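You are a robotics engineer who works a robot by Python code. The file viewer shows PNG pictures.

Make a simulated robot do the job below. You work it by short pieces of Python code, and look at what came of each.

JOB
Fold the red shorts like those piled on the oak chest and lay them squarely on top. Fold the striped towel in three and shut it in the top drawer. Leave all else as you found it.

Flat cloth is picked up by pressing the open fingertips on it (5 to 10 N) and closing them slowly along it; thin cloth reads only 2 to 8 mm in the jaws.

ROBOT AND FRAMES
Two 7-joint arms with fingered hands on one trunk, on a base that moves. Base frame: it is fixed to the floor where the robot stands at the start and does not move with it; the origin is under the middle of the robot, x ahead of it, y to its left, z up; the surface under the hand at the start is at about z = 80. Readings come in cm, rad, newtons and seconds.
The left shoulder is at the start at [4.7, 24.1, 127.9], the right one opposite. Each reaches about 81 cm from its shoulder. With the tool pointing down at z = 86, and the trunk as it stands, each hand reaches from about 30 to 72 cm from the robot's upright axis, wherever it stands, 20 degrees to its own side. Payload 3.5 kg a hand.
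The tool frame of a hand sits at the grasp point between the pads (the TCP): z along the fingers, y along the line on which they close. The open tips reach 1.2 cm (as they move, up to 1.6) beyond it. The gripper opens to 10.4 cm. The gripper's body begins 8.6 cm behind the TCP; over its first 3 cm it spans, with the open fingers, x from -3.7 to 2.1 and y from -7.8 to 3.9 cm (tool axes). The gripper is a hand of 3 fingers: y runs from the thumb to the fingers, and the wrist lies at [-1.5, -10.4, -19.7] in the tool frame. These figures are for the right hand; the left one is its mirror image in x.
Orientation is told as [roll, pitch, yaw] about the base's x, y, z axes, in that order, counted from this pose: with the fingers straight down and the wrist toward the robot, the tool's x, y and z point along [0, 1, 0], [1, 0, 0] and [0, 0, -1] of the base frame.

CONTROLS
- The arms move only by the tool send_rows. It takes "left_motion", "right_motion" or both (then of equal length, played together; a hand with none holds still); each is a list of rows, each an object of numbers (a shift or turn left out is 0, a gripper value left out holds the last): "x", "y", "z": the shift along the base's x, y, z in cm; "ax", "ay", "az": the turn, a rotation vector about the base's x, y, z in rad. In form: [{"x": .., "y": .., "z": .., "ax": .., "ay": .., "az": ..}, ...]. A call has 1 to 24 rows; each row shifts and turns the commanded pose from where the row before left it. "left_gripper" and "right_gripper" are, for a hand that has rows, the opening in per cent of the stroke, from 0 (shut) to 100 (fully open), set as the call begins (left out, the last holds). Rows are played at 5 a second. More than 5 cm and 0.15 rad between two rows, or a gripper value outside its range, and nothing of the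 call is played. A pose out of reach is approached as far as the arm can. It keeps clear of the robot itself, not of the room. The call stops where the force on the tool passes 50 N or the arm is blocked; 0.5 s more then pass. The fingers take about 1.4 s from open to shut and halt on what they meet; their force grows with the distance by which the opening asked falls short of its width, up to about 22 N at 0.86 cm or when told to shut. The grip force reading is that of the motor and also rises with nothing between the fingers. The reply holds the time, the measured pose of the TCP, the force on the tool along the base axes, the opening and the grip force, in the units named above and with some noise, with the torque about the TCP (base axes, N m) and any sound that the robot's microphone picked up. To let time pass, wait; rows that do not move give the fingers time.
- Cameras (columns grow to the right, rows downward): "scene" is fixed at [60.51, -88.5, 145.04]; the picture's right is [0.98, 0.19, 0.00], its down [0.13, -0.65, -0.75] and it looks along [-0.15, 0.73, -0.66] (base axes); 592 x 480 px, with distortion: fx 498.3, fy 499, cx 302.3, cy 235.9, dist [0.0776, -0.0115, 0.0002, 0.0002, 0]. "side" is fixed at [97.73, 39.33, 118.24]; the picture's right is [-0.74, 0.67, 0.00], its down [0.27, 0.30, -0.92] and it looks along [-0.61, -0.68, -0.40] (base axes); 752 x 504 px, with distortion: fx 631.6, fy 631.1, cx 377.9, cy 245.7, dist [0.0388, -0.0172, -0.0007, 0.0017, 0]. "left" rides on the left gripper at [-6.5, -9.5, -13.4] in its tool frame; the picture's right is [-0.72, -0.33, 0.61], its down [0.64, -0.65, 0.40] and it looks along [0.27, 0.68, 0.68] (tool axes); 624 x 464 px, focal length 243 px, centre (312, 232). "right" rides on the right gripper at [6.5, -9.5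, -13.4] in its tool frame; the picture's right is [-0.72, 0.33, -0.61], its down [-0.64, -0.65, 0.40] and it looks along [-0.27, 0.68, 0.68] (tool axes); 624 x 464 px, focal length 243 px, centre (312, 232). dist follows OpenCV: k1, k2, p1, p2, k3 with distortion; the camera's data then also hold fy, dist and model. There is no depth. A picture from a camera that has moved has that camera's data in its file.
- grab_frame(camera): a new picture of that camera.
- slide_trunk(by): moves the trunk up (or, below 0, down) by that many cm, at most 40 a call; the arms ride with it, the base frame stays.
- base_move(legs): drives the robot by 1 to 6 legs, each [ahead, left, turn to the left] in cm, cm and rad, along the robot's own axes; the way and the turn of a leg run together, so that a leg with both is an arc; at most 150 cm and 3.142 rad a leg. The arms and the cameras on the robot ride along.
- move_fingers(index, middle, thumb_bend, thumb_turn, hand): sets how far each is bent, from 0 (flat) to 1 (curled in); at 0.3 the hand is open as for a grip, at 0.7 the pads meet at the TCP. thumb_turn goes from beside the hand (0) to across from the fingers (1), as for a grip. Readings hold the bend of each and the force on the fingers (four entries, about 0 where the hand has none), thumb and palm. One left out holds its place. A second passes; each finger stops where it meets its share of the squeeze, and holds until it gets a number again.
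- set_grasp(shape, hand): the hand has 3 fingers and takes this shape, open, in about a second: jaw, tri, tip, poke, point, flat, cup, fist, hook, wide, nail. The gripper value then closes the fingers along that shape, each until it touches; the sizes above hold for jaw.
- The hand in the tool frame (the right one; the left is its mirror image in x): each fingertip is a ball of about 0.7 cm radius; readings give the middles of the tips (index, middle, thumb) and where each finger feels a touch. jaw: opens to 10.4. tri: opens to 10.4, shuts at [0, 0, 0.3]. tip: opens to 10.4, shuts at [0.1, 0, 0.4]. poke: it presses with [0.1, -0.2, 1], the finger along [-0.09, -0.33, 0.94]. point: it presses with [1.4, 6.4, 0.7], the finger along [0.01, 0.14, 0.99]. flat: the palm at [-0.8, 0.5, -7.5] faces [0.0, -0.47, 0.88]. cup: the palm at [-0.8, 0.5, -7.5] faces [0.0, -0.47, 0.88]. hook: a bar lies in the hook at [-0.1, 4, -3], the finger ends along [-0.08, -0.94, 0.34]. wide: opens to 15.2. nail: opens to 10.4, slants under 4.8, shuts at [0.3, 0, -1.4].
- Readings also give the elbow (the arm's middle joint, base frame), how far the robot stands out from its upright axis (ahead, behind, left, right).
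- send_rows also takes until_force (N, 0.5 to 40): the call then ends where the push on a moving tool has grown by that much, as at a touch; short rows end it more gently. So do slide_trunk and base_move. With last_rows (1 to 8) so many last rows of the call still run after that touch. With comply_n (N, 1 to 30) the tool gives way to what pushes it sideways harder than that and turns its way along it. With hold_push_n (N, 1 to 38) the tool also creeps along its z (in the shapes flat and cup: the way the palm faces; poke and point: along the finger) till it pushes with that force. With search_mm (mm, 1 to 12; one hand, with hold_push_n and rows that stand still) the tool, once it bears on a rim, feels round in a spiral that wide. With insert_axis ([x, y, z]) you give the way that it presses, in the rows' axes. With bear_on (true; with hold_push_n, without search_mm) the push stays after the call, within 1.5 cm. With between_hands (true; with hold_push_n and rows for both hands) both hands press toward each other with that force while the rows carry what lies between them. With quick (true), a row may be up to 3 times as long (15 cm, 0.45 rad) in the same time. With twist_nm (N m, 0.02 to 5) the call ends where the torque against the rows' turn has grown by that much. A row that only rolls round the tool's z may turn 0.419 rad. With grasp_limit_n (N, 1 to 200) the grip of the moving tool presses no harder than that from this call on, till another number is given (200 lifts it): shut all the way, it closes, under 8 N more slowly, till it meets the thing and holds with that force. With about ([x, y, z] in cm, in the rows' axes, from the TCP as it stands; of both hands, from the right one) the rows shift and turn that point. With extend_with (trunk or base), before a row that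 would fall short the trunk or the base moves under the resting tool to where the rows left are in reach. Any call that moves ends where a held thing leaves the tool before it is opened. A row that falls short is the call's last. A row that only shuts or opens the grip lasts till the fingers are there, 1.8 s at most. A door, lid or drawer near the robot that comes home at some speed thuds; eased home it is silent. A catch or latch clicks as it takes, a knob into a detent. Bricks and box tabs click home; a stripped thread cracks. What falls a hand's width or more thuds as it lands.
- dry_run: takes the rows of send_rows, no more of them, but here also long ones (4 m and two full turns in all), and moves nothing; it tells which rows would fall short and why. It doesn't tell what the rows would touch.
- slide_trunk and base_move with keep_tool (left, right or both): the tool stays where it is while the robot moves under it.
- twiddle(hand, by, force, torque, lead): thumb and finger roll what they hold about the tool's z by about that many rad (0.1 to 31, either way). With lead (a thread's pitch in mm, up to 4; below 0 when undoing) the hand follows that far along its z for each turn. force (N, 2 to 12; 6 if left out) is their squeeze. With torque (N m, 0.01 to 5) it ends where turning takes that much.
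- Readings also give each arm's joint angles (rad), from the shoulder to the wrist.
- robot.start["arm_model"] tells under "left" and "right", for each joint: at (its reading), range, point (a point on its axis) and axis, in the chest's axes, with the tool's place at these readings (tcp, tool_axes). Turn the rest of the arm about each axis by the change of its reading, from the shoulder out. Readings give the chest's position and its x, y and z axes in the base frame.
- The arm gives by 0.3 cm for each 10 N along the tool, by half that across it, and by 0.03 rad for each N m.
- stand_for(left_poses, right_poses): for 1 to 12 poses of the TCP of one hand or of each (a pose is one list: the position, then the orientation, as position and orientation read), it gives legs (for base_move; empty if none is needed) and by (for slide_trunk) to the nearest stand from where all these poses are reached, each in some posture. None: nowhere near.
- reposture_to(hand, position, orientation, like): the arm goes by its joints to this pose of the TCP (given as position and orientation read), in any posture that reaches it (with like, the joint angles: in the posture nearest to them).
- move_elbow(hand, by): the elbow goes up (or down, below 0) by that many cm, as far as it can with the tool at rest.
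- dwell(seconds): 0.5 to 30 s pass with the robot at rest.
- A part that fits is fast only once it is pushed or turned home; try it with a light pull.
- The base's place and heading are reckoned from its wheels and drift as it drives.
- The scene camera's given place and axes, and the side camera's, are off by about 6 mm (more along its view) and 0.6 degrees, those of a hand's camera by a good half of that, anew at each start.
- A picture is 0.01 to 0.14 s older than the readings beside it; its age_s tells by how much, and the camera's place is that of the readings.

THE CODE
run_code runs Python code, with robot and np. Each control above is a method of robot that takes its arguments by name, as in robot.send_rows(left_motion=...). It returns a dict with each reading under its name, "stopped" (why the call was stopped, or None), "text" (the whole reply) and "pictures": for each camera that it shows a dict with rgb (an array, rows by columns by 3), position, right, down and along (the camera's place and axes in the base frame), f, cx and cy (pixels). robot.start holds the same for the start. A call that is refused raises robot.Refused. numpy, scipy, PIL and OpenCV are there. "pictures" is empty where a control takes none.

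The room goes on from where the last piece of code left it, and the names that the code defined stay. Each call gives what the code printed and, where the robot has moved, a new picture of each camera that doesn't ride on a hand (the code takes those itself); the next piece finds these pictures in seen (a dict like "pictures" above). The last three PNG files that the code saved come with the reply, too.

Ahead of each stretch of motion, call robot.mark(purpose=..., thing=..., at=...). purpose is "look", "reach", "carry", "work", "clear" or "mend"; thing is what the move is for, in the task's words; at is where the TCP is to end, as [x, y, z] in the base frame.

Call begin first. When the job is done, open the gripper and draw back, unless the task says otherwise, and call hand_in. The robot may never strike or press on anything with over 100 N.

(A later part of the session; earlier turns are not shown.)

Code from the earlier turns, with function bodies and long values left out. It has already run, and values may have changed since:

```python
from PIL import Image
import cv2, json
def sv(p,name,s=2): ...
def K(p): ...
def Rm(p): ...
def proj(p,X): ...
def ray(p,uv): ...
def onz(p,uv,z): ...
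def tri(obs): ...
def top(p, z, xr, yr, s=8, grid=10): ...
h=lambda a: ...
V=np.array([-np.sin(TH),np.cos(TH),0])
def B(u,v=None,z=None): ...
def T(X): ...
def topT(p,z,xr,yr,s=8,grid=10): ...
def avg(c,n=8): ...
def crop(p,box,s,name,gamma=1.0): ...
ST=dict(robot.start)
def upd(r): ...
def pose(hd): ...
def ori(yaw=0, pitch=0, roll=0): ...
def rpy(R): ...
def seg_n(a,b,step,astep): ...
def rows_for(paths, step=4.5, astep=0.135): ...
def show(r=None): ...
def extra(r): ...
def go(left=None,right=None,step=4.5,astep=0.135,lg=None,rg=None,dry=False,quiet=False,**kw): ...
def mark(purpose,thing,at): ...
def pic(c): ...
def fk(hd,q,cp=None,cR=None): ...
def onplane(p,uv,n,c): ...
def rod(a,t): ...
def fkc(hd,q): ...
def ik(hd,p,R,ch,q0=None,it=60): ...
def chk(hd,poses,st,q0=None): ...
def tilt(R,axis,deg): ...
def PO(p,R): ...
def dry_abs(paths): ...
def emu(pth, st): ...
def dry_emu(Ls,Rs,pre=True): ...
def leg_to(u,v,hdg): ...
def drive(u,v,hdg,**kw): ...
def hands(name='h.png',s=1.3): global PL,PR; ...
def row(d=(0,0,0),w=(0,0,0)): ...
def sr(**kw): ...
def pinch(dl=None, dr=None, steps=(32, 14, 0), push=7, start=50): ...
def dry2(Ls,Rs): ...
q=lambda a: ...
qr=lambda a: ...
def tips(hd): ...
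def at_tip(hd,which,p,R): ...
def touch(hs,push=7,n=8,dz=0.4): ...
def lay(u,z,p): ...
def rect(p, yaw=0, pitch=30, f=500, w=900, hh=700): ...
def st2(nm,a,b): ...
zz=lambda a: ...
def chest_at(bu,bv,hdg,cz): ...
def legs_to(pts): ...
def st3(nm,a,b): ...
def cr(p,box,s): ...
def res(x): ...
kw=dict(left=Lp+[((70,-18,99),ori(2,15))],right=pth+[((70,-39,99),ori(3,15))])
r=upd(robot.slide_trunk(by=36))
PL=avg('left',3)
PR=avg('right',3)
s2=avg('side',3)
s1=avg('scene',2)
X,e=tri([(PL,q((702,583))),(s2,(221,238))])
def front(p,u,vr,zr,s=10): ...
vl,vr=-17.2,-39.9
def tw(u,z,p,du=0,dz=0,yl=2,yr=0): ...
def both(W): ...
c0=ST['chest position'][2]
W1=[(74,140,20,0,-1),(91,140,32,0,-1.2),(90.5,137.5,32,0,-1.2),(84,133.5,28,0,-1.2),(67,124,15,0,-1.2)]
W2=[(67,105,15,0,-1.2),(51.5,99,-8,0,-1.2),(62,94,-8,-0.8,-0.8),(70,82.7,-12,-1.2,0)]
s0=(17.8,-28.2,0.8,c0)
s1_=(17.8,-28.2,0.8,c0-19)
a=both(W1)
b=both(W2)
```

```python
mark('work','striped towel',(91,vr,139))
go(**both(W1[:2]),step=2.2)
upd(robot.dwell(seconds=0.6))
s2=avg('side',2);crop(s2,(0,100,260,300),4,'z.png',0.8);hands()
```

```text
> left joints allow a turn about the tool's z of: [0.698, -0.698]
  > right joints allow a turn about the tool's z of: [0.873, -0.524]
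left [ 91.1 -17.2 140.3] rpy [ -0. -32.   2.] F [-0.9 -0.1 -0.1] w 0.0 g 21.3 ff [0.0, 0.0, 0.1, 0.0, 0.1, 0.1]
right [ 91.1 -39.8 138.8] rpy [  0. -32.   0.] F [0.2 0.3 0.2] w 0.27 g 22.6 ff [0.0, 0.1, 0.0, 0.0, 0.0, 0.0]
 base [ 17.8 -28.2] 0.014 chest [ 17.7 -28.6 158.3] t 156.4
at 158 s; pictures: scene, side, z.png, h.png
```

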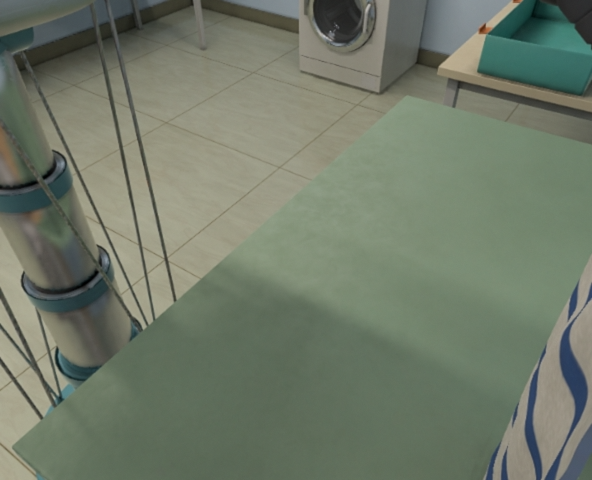

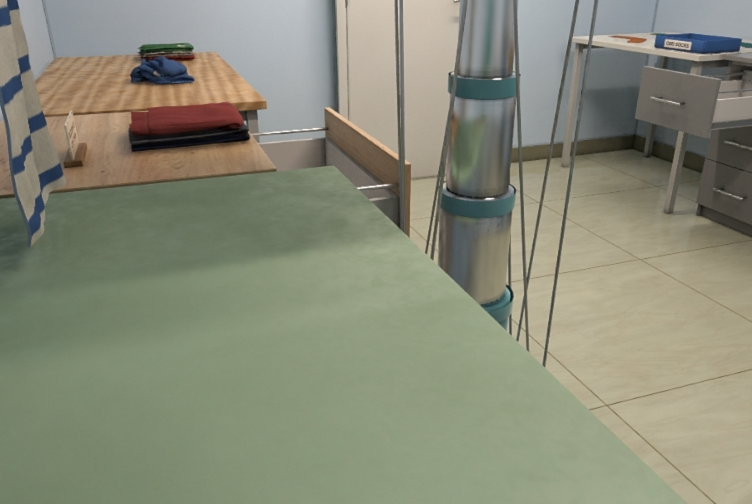

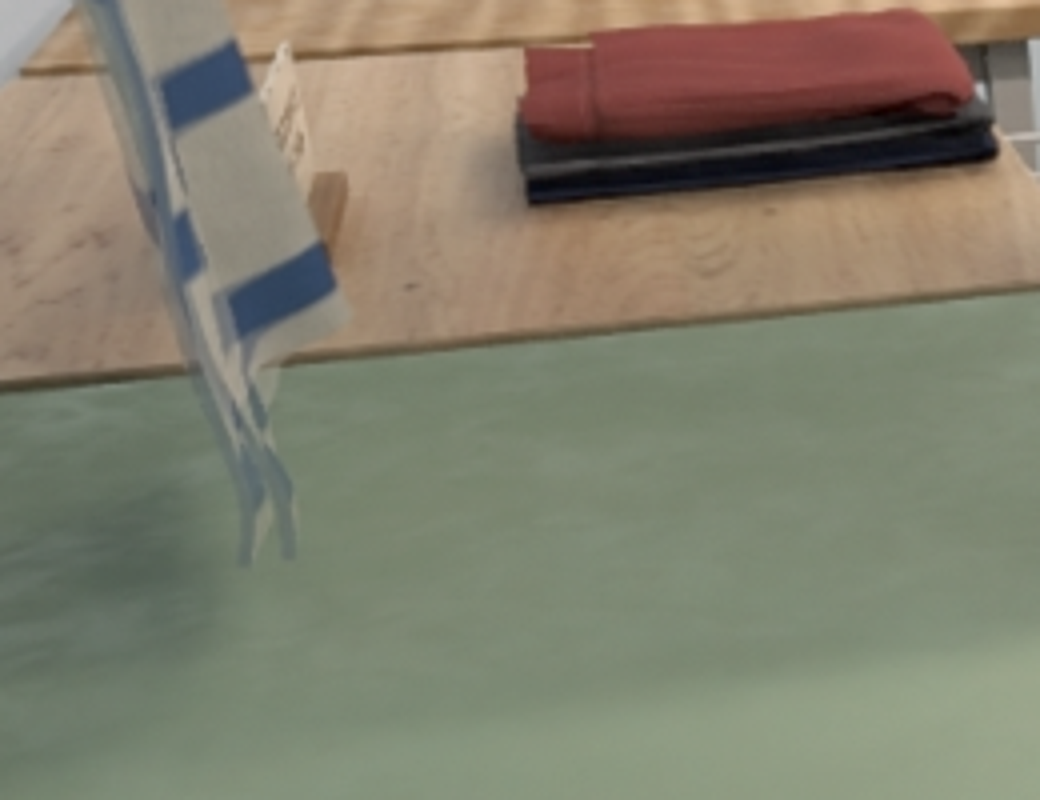

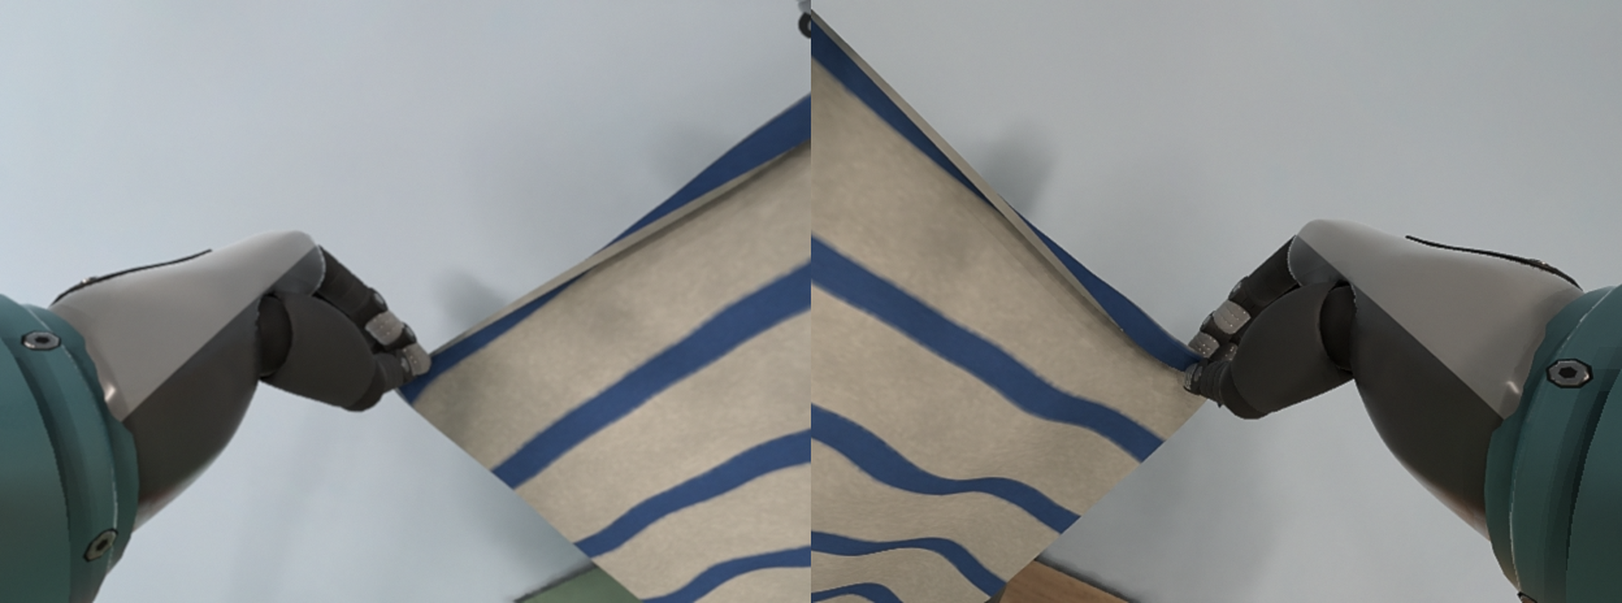

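```python
mark('work','striped towel',(67,vr,105))
go(**both(W1[2:]),step=2.0)
def trio(name='z.png'):
    global s1,s2
    s1=pic('scene');s2=pic('side')
    Image.fromarray(np.hstack([cr(s2,(0,60,330,300),2.5),cr(s1,(292,240,592,480),2.5)])).save(name)
trio('z2.png')
r=upd(robot.slide_trunk(by=-19));show(r)
trio();hands()
```

```text
> left joints allow a turn about the tool's z of: [4.014, -1.222]
  > right joints allow a turn about the tool's z of: [1.222, -1.222]
left [ 67.2 -17.  124. ] rpy [  0. -15.   2.] F [ 0.4 -1.5 -0.5] w 0.0 g 22.3 ff [0.0, 0.0, 0.0, 0.0, 0.0, 0.0]
right [ 67.2 -40.  122.8] rpy [  0. -15.  -0.] F [ 0.2 -0.1 -0.2] w 0.25 g 22.1 ff [0.1, 0.1, 0.0, 0.0, 0.0, 0.0]
 base [ 17.8 -28.2] 0.014 chest [ 17.7 -28.6 158.2] t 162.2
left [ 67.1 -17.2 105.3] rpy [  0. -15.   2.] F [ 0.1 -0.9  0.2] w 0.0 g 21.7 ff [0.0, 0.0, 0.0, 0.0, 0.0, 0.0]
right [ 67.  -39.8 103.8] rpy [  0. -15.   0.] F [-0.1  1.6 -0.3] w 0.25 g 21.7 ff [0.0, 0.0, 0.1, 0.0, 0.0, 0.1]
 base [ 17.8 -28.2] 0.014 chest [ 18.5 -28.5 139.1] t 165.8
at 167 s; pictures: scene, side, z2.png, z.png, h.png
```

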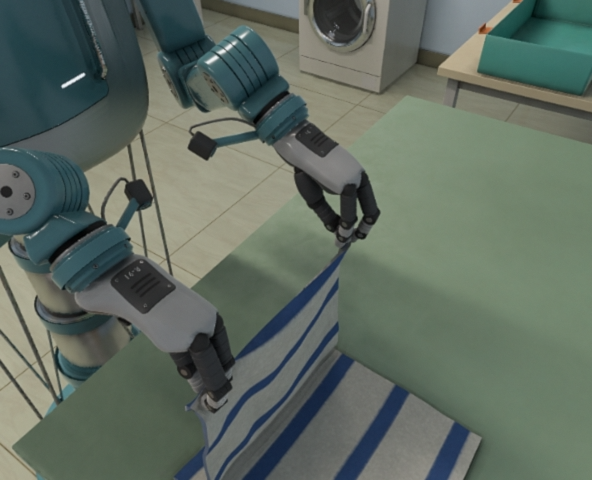

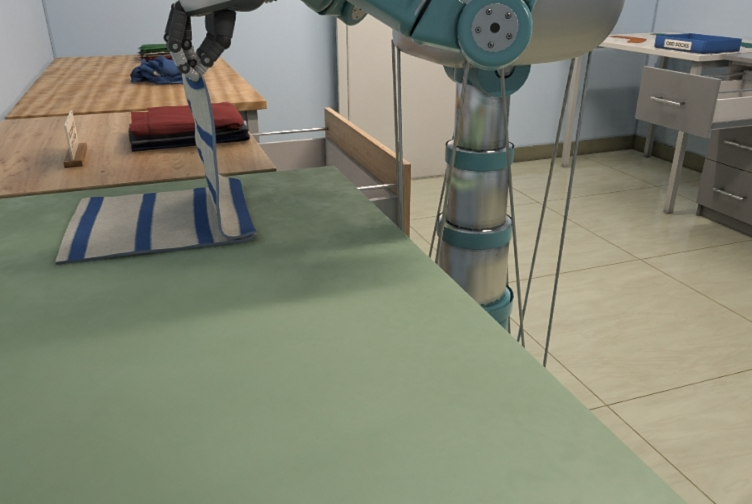

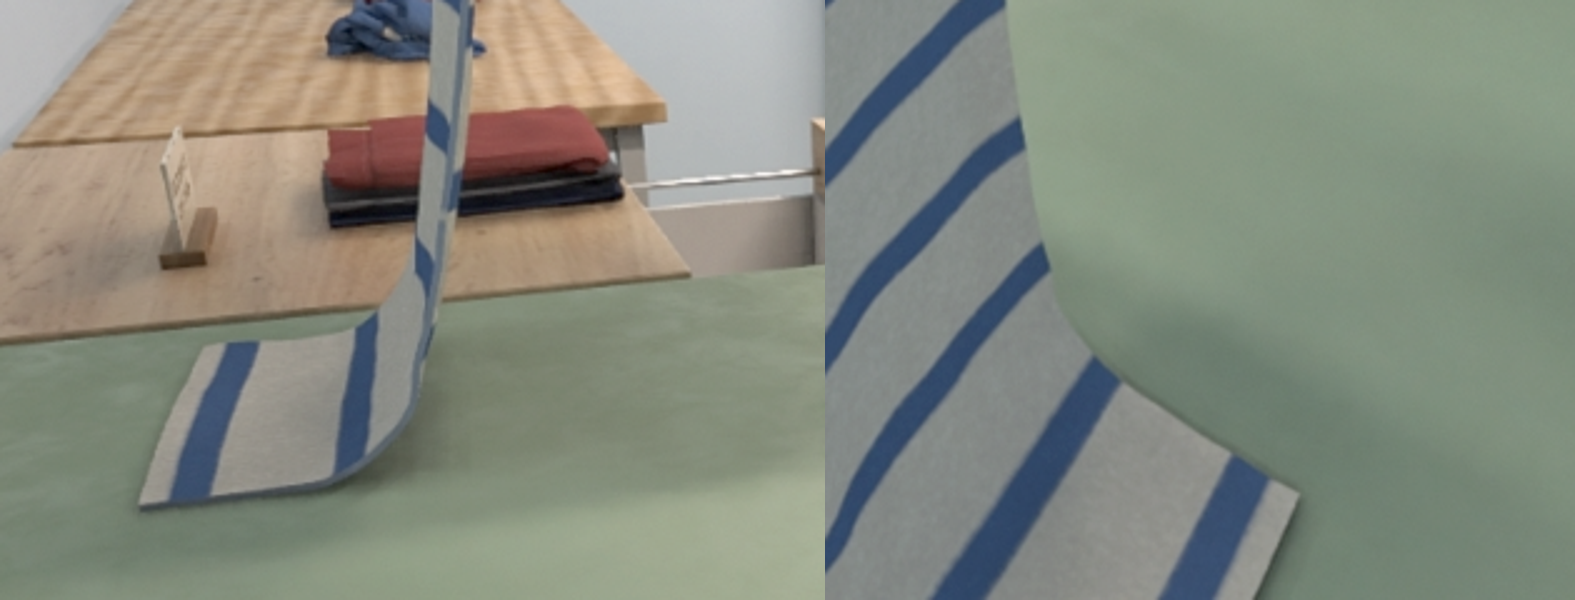

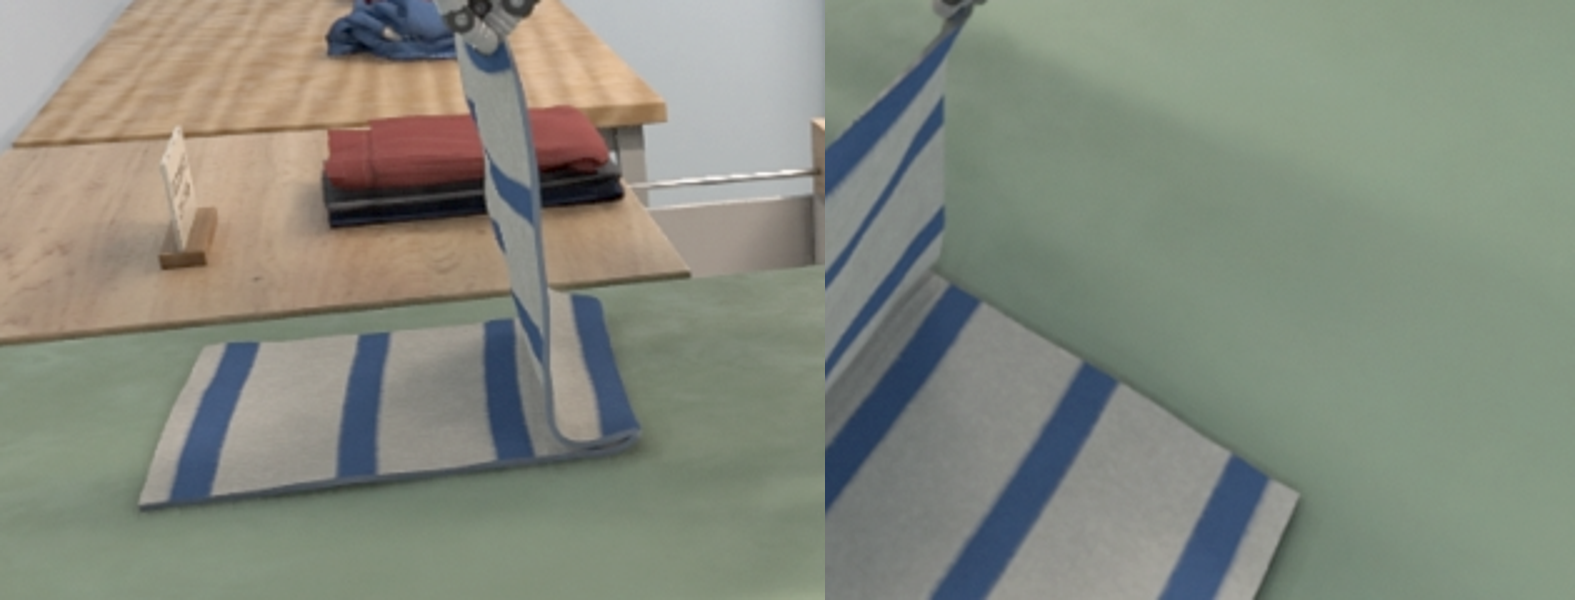

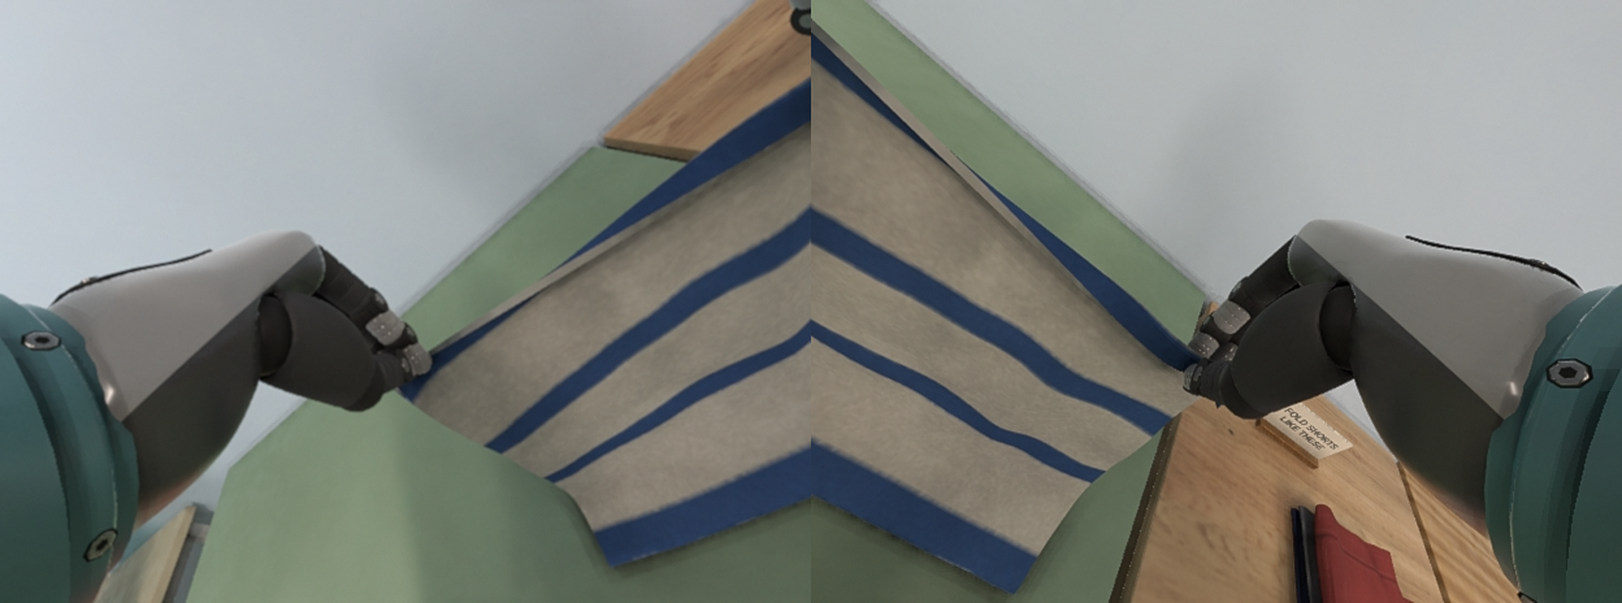

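```python
show()
s1=avg('scene',2);s2=avg('side',2);PL=pic('left');PR=pic('right')
ims=[topT(p,80.5,(45,98),(-50,-8),11,5) for p in [s1,s2,PL,PR]]
Image.fromarray((255*(np.hstack(ims)/255.)**0.8).astype(np.uint8)).save('t.png')
X,e=tri([(s1,(482,437)),(s2,(56,263))]);print('free end L',T(X).round(1),e)
print(T(onz(s2,[(56,263),(82,198),(256,235),(239,179)],80.5)).round(1))
print(T(onz(s1,[(482,437),(470,431),(456,423),(409,392),(396,385),(353,360),(343,354)],80.5)).round(1))
```

```text
left [ 67.1 -17.2 105.3] rpy [  0. -15.   2.] F [ 0.1 -0.9  0.2] w 0.0 g 21.7 ff [0.0, 0.0, 0.0, 0.0, 0.0, 0.0]
right [ 67.  -39.8 103.8] rpy [  0. -15.   0.] F [-0.1  1.6 -0.3] w 0.25 g 21.7 ff [0.0, 0.0, 0.1, 0.0, 0.0, 0.1]
 base [ 17.8 -28.2] 0.014 chest [ 18.5 -28.5 139.1] t 165.8
free end L [ 91.2 -18.3  80.2] [0.13748700477811363, 0.13748700477808054]
[[ 90.9 -17.5  80.5]
 [ 89.4 -46.2  80.5]
 [ 62.9 -18.5  80.5]
 [ 61.2 -48.5  80.5]]
[[ 91.4 -18.5  80.5]
 [ 89.8 -18.6  80.5]
 [ 87.9 -18.6  80.5]
 [ 80.7 -17.9  80.5]
 [ 78.7 -17.9  80.5]
 [ 71.5 -17.7  80.5]
 [ 69.7 -17.6  80.5]]
at 167 s; pictures: t.png
```

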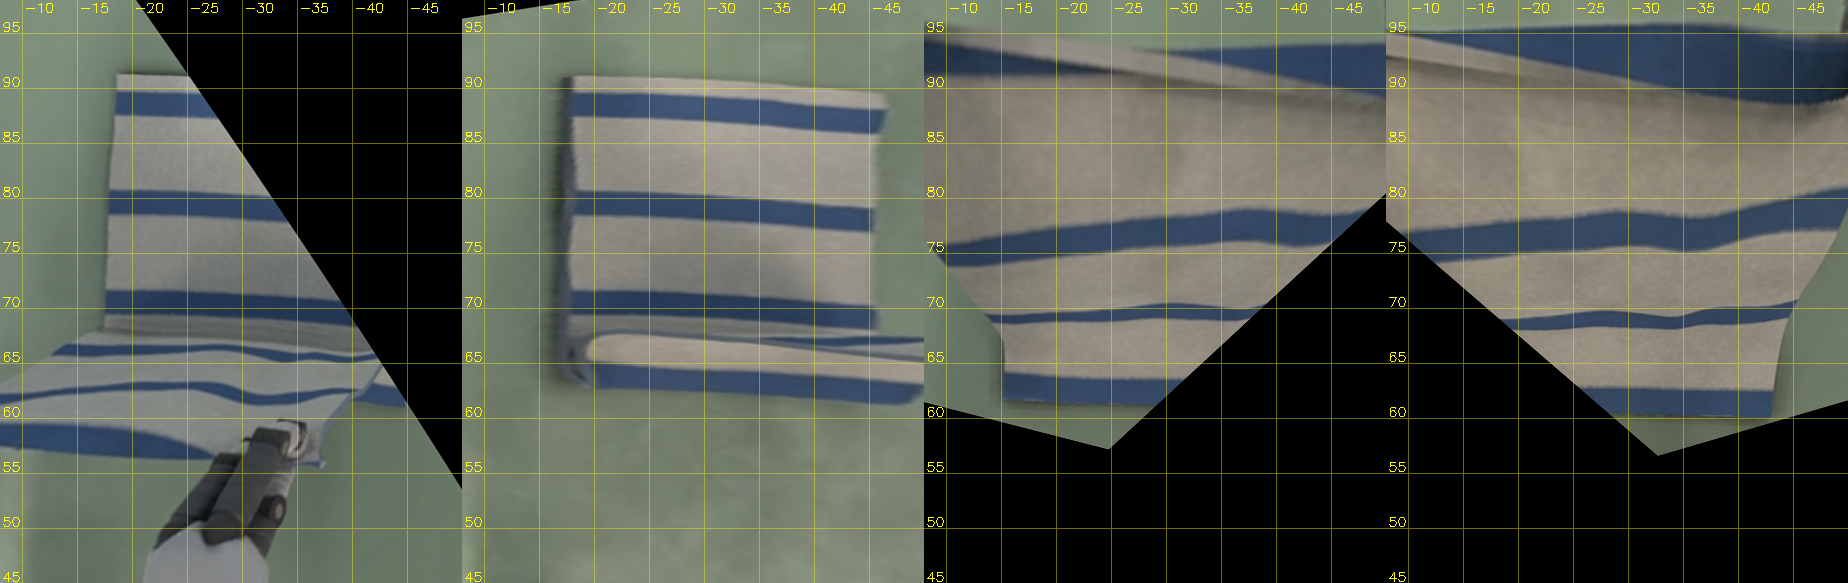

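```python
def tw2(u,z,p,du,dz):
    v=-16.7+(69-u)*0.04
    return ((u,v,z),ori(0,p)),((u+du,v-22.7,z+dz),ori(-2,p))
def both2(W): return dict(left=[tw2(*w)[0] for w in W],right=[tw2(*w)[1] for w in W])
Wa=[(58,104,2,-0.5,-1.3),(52.3,102.3,-8,-0.9,-1.3),(51.5,97.5,-10,-0.9,-1.3)]
Wb=[(59,92,-10,-1.4,-0.9),(65.5,85.8,-12,-1.9,-0.3)]
r=go(**both2(Wa+Wb+[(68.5,82.6,-12,-2,0)]),dry=True,step=2.5)
if 'every row' in r['text']:
    mark('work','striped towel',tw2(68.5,82.6,-12,-2,0)[1][0])
    go(**both2(Wa),step=1.8)
    trio('z2.png')
    go(**both2(Wb),step=1.8)
    trio();hands()
```

```text
19 rows; every row is in reach
left fingertips at the last pose, as now bent (base frame): [[56.7, -41.8, 82.1], [58.0, -40.5, 81.9], [57.3, -41.1, 82.4]]
right fingertips at the last pose, as now bent (base frame): [[47.1, -61.7, 82.1], [46.7, -63.3, 81.9], [45.6, -61.8, 82.5]]
  > left joints allow a turn about the tool's z of: [4.189, -0.698]
  > right joints allow a turn about the tool's z of: [0.698, -4.189]
left [ 51.5 -16.   97.1] rpy [-0. 10.  0.] F [-0.8 -1.1 -0.8] w 0.0 g 21.9 ff [0.0, 0.0, 0.1, 0.1, 0.1, 0.1]
right [ 50.5 -38.8  96.1] rpy [-0. 10. -2.] F [0.4 0.9 0.7] w 0.25 g 21.9 ff [0.0, 0.1, 0.0, 0.0, 0.0, 0.0]
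 base [ 17.8 -28.2] 0.014 chest [ 18.6 -28.5 139.1] t 169.8
  > left joints allow a turn about the tool's z of: [1.222, -1.047]
  > right joints allow a turn about the tool's z of: [1.047, -1.396]
left [ 65.5 -16.4  86. ] rpy [ 0. 12.  0.] F [-0.5 -0.1  0.2] w 0.0 g 21.6 ff [0.1, 0.0, 0.0, 0.0, 0.0, 0.0]
right [ 63.7 -39.2  85.5] rpy [-0. 12. -2.] F [0.2 1.1 0.6] w 0.25 g 21.9 ff [0.1, 0.0, 0.0, 0.0, 0.0, 0.0]
 base [ 17.8 -28.2] 0.014 chest [ 18.5 -28.5 139.2] t 173.3
at 173 s; pictures: scene, side, z2.png, z.png, h.png
```

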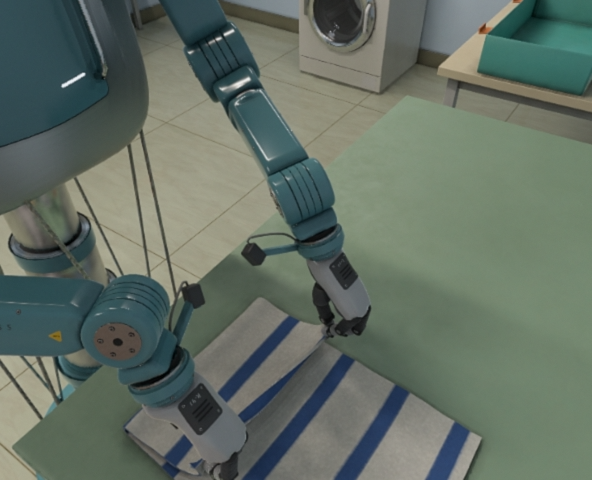

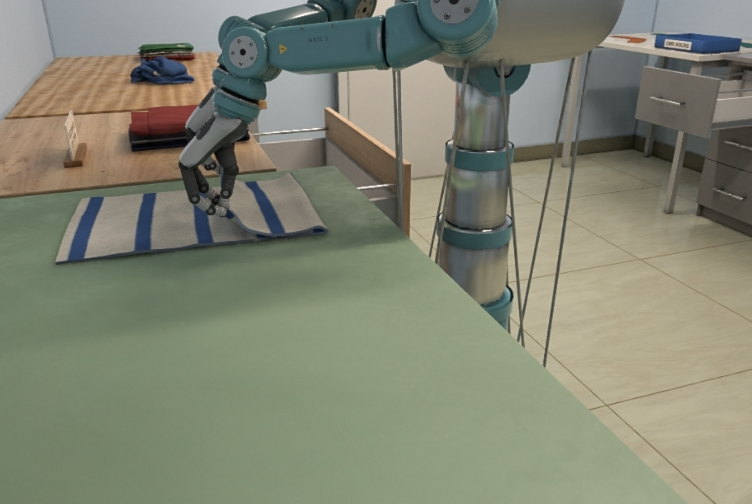

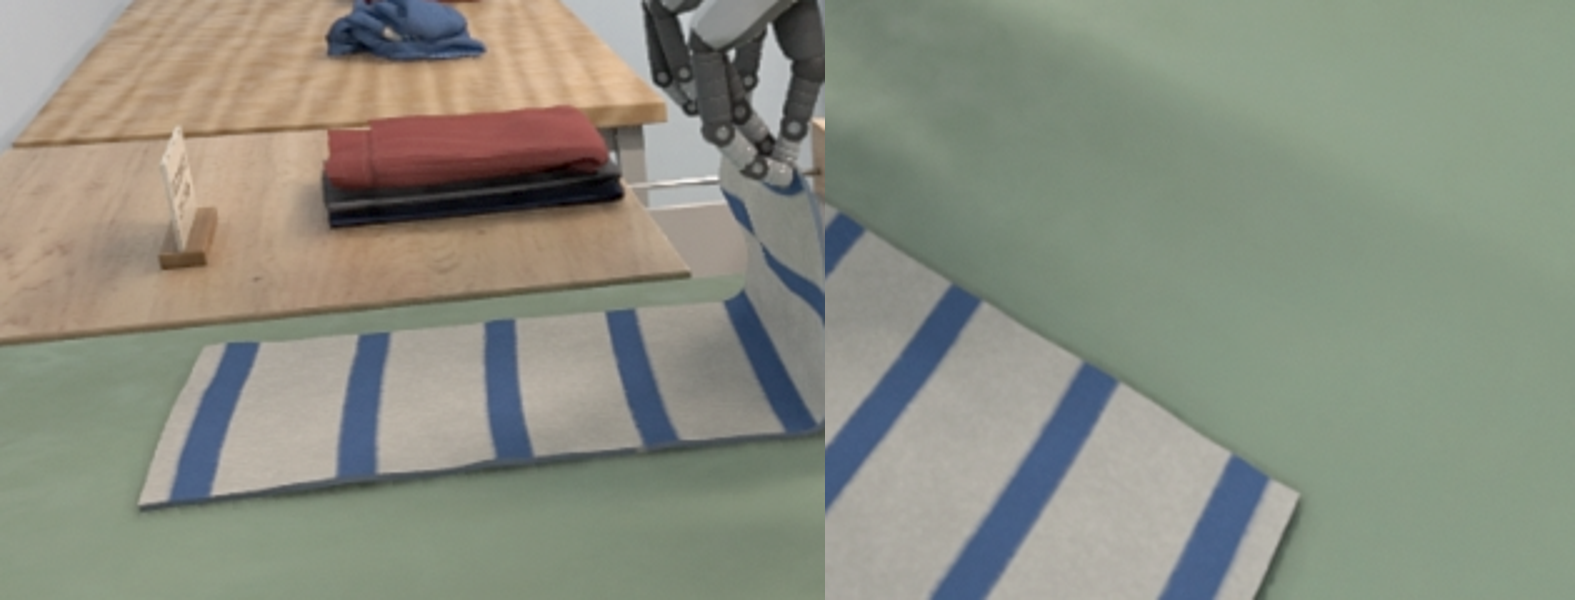

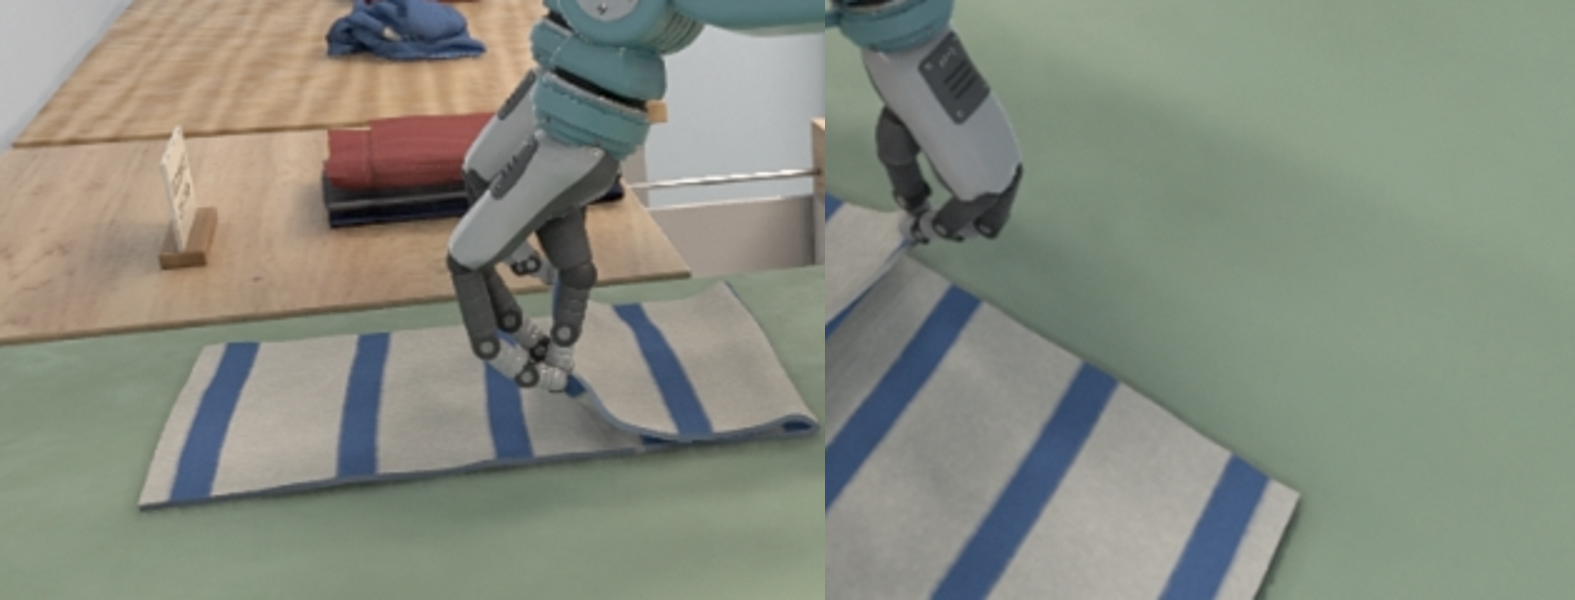

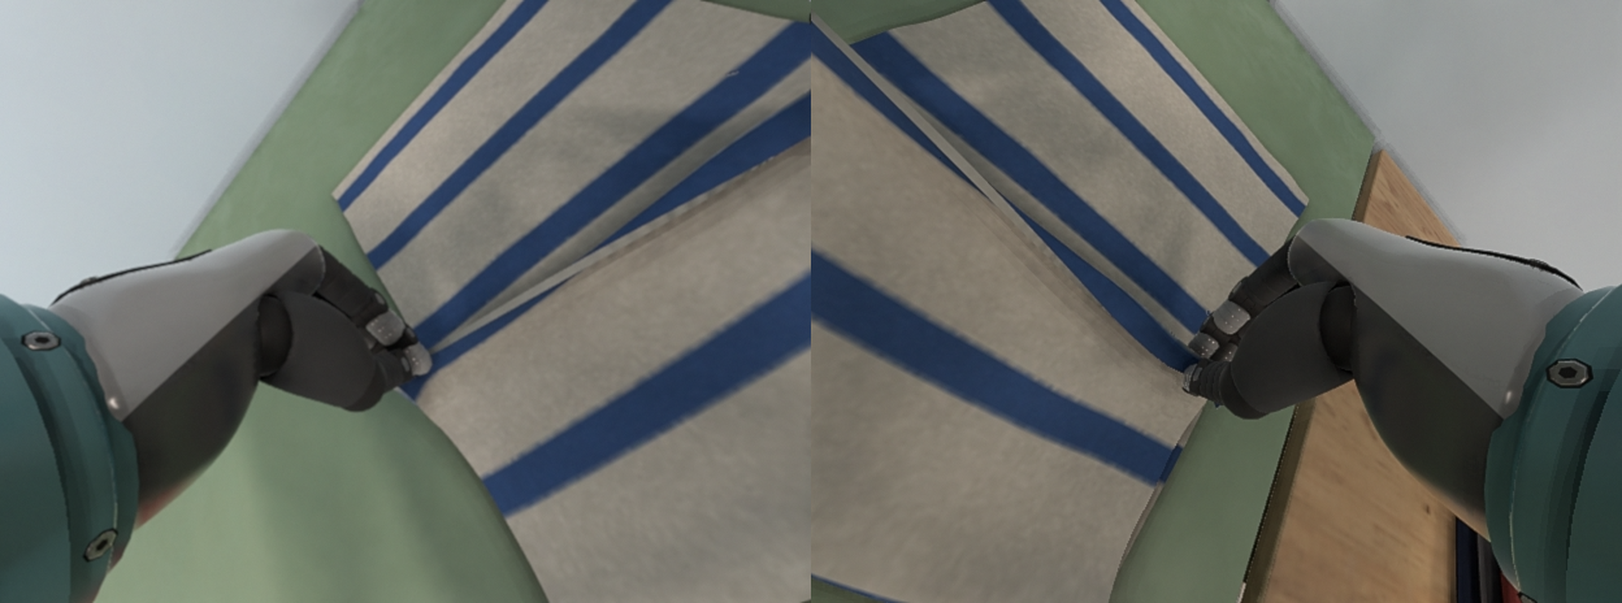

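```python
go(**both2([(67.6,83.8,-12,-2,-0.1),(68.5,82.7,-12,-2.1,0)]),step=1.2)
s1=avg('scene',2);s2=avg('side',2);PL=pic('left');PR=pic('right')
ims=[topT(p,81,(45,95),(-50,-8),11,5) for p in [s1,s2,PL,PR]]
Image.fromarray((255*(np.hstack(ims)/255.)**0.8).astype(np.uint8)).save('t.png')
crop(s2,(40,140,350,280),4.5,'z.png',0.8)
```

```text
> left joints allow a turn about the tool's z of: [0.524, -0.524]
  > right joints allow a turn about the tool's z of: [0.698, -0.873]
left [ 68.5 -16.7  82.7] rpy [ 0. 12.  0.] F [-0.  -1.2  0.2] w 0.0 g 22.0 ff [0.0, 0.1, 0.0, 0.1, 0.0, 0.0]
right [ 66.3 -39.4  82.7] rpy [-0. 12. -2.] F [0.3 0.7 1.1] w 0.25 g 22.0 ff [0.0, 0.0, 0.0, 0.0, 0.0, 0.0]
 base [ 17.8 -28.2] 0.014 chest [ 18.6 -28.5 139.2] t 174.7
at 175 s; pictures: scene, side, t.png, z.png
```

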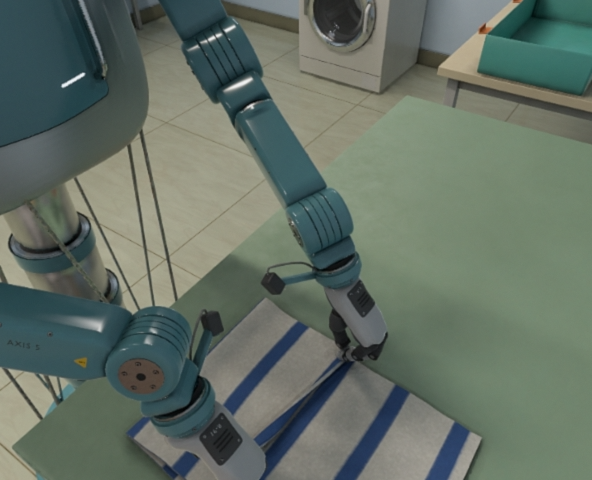

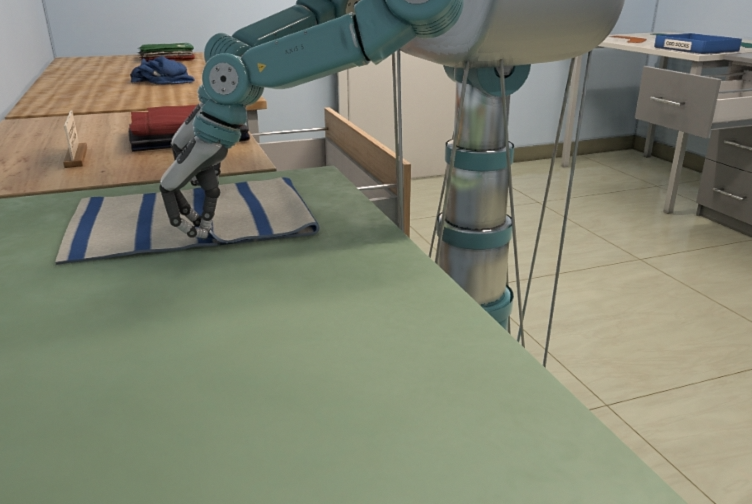

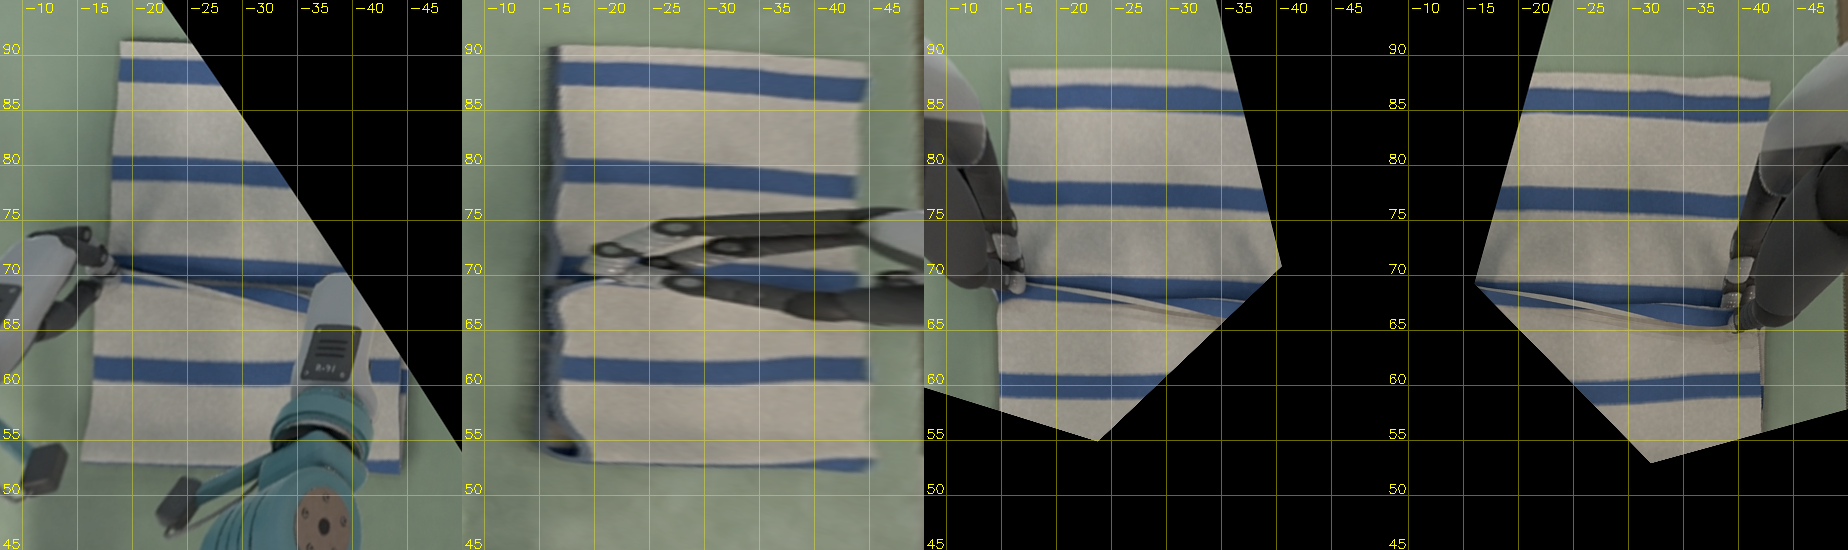

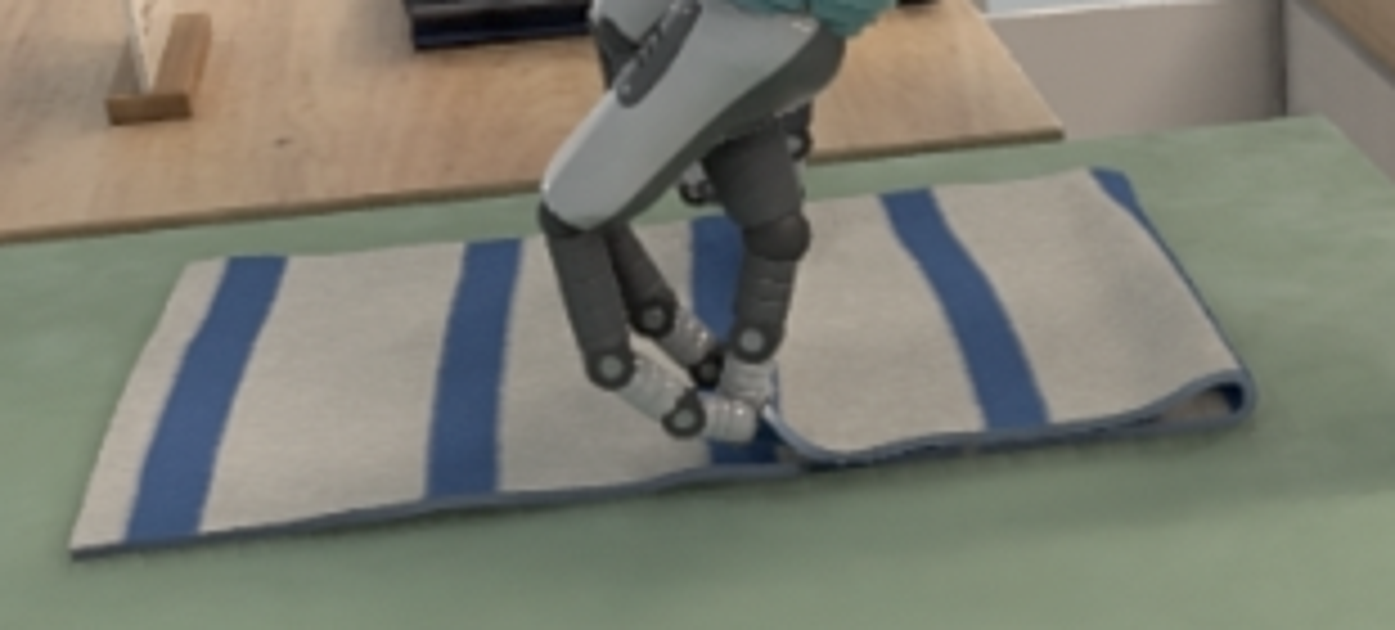

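```python
mark('clear','striped towel',(76,-40,87))
sr(left_motion=[row()]*2,right_motion=[row()]*2,left_gripper=32,right_gripper=32)
go(left=[((70.5,-16.9,82.6),ori(0,-6)),((73,-17.2,82.7),ori(0,-4)),((76,-17.6,87),ori(-1,0))],right=[((68.6,-39.5,82.6),ori(-2,-6)),((72,-39.8,82.7),ori(-2,-4)),((75,-40.3,87),ori(-2,0))],step=1.8)
mark('reach','striped towel',(86.5,-40.9,81.5))
r=upd(robot.slide_trunk(by=-21,keep_tool='both'));extra(r);show(r)
s2=avg('side',2);crop(s2,(40,140,350,280),4,'z.png',0.8)
PL=pic('left');PR=pic('right')
ims=[topT(p,80.45,(62,98),(-50,-8),18,5) for p in [PL,PR]]
Image.fromarray((255*(np.hstack(ims)/255.)**0.8).astype(np.uint8)).save('t.png')
```

```text
> left_mean force: [-0.38, -0.12, 0.06]
  > right_mean force: [-0.15, 0.15, -0.22]
  > left joints allow a turn about the tool's z of: [0.524, -0.524]
  > right joints allow a turn about the tool's z of: [0.698, -0.873]
left [ 68.5 -16.7  82.7] rpy [ 0. 12.  0.] F [-0.1 -0.2 -0.7] w 3.43 g 0.0 ff [0.0, 0.0, 0.0, 0.1, 0.0, 0.0]
right [ 66.3 -39.4  82.7] rpy [-0. 12. -2.] F [-0.4 -0.9  0.2] w 3.45 g 0.1 ff [0.0, 0.1, 0.0, 0.1, 0.0, 0.0]
 base [ 17.8 -28.2] 0.014 chest [ 18.6 -28.5 139.2] t 175.8
  > left joints allow a turn about the tool's z of: [0.349, -0.349]
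  > right joints allow a turn about the tool's z of: [0.524, -0.524]
left [ 75.9 -17.5  86.8] rpy [-0. -0. -1.] F [-0.5 -0.  -1.1] w 3.43 g 0.0 ff [0.0, 0.1, 0.1, 0.0, 0.0, 0.0]
right [ 75.  -40.2  87. ] rpy [ 0.  0. -2.] F [0.5 0.2 0. ] w 3.46 g 0.0 ff [0.1, 0.0, 0.0, 0.1, 0.1, 0.0]
 base [ 17.8 -28.2] 0.014 chest [ 18.5 -28.5 139.1] t 177.7
left [ 76.  -17.5  87. ] rpy [-0. -0. -1.] F [-0.5 -0.2 -0.5] w 3.43 g 0.2 ff [0.1, 0.0, 0.1, 0.0, 0.0, 0.0]
right [ 75.  -40.3  87. ] rpy [ 0.  0. -2.] F [-0.5 -0.4  1.3] w 3.46 g 0.0 ff [0.1, 0.1, 0.0, 0.0, 0.1, 0.0]
 base [ 17.8 -28.2] 0.014 chest [ 22.8 -28.5 118.2] t 181.5
at 181 s; pictures: scene, side, z.png, t.png
```

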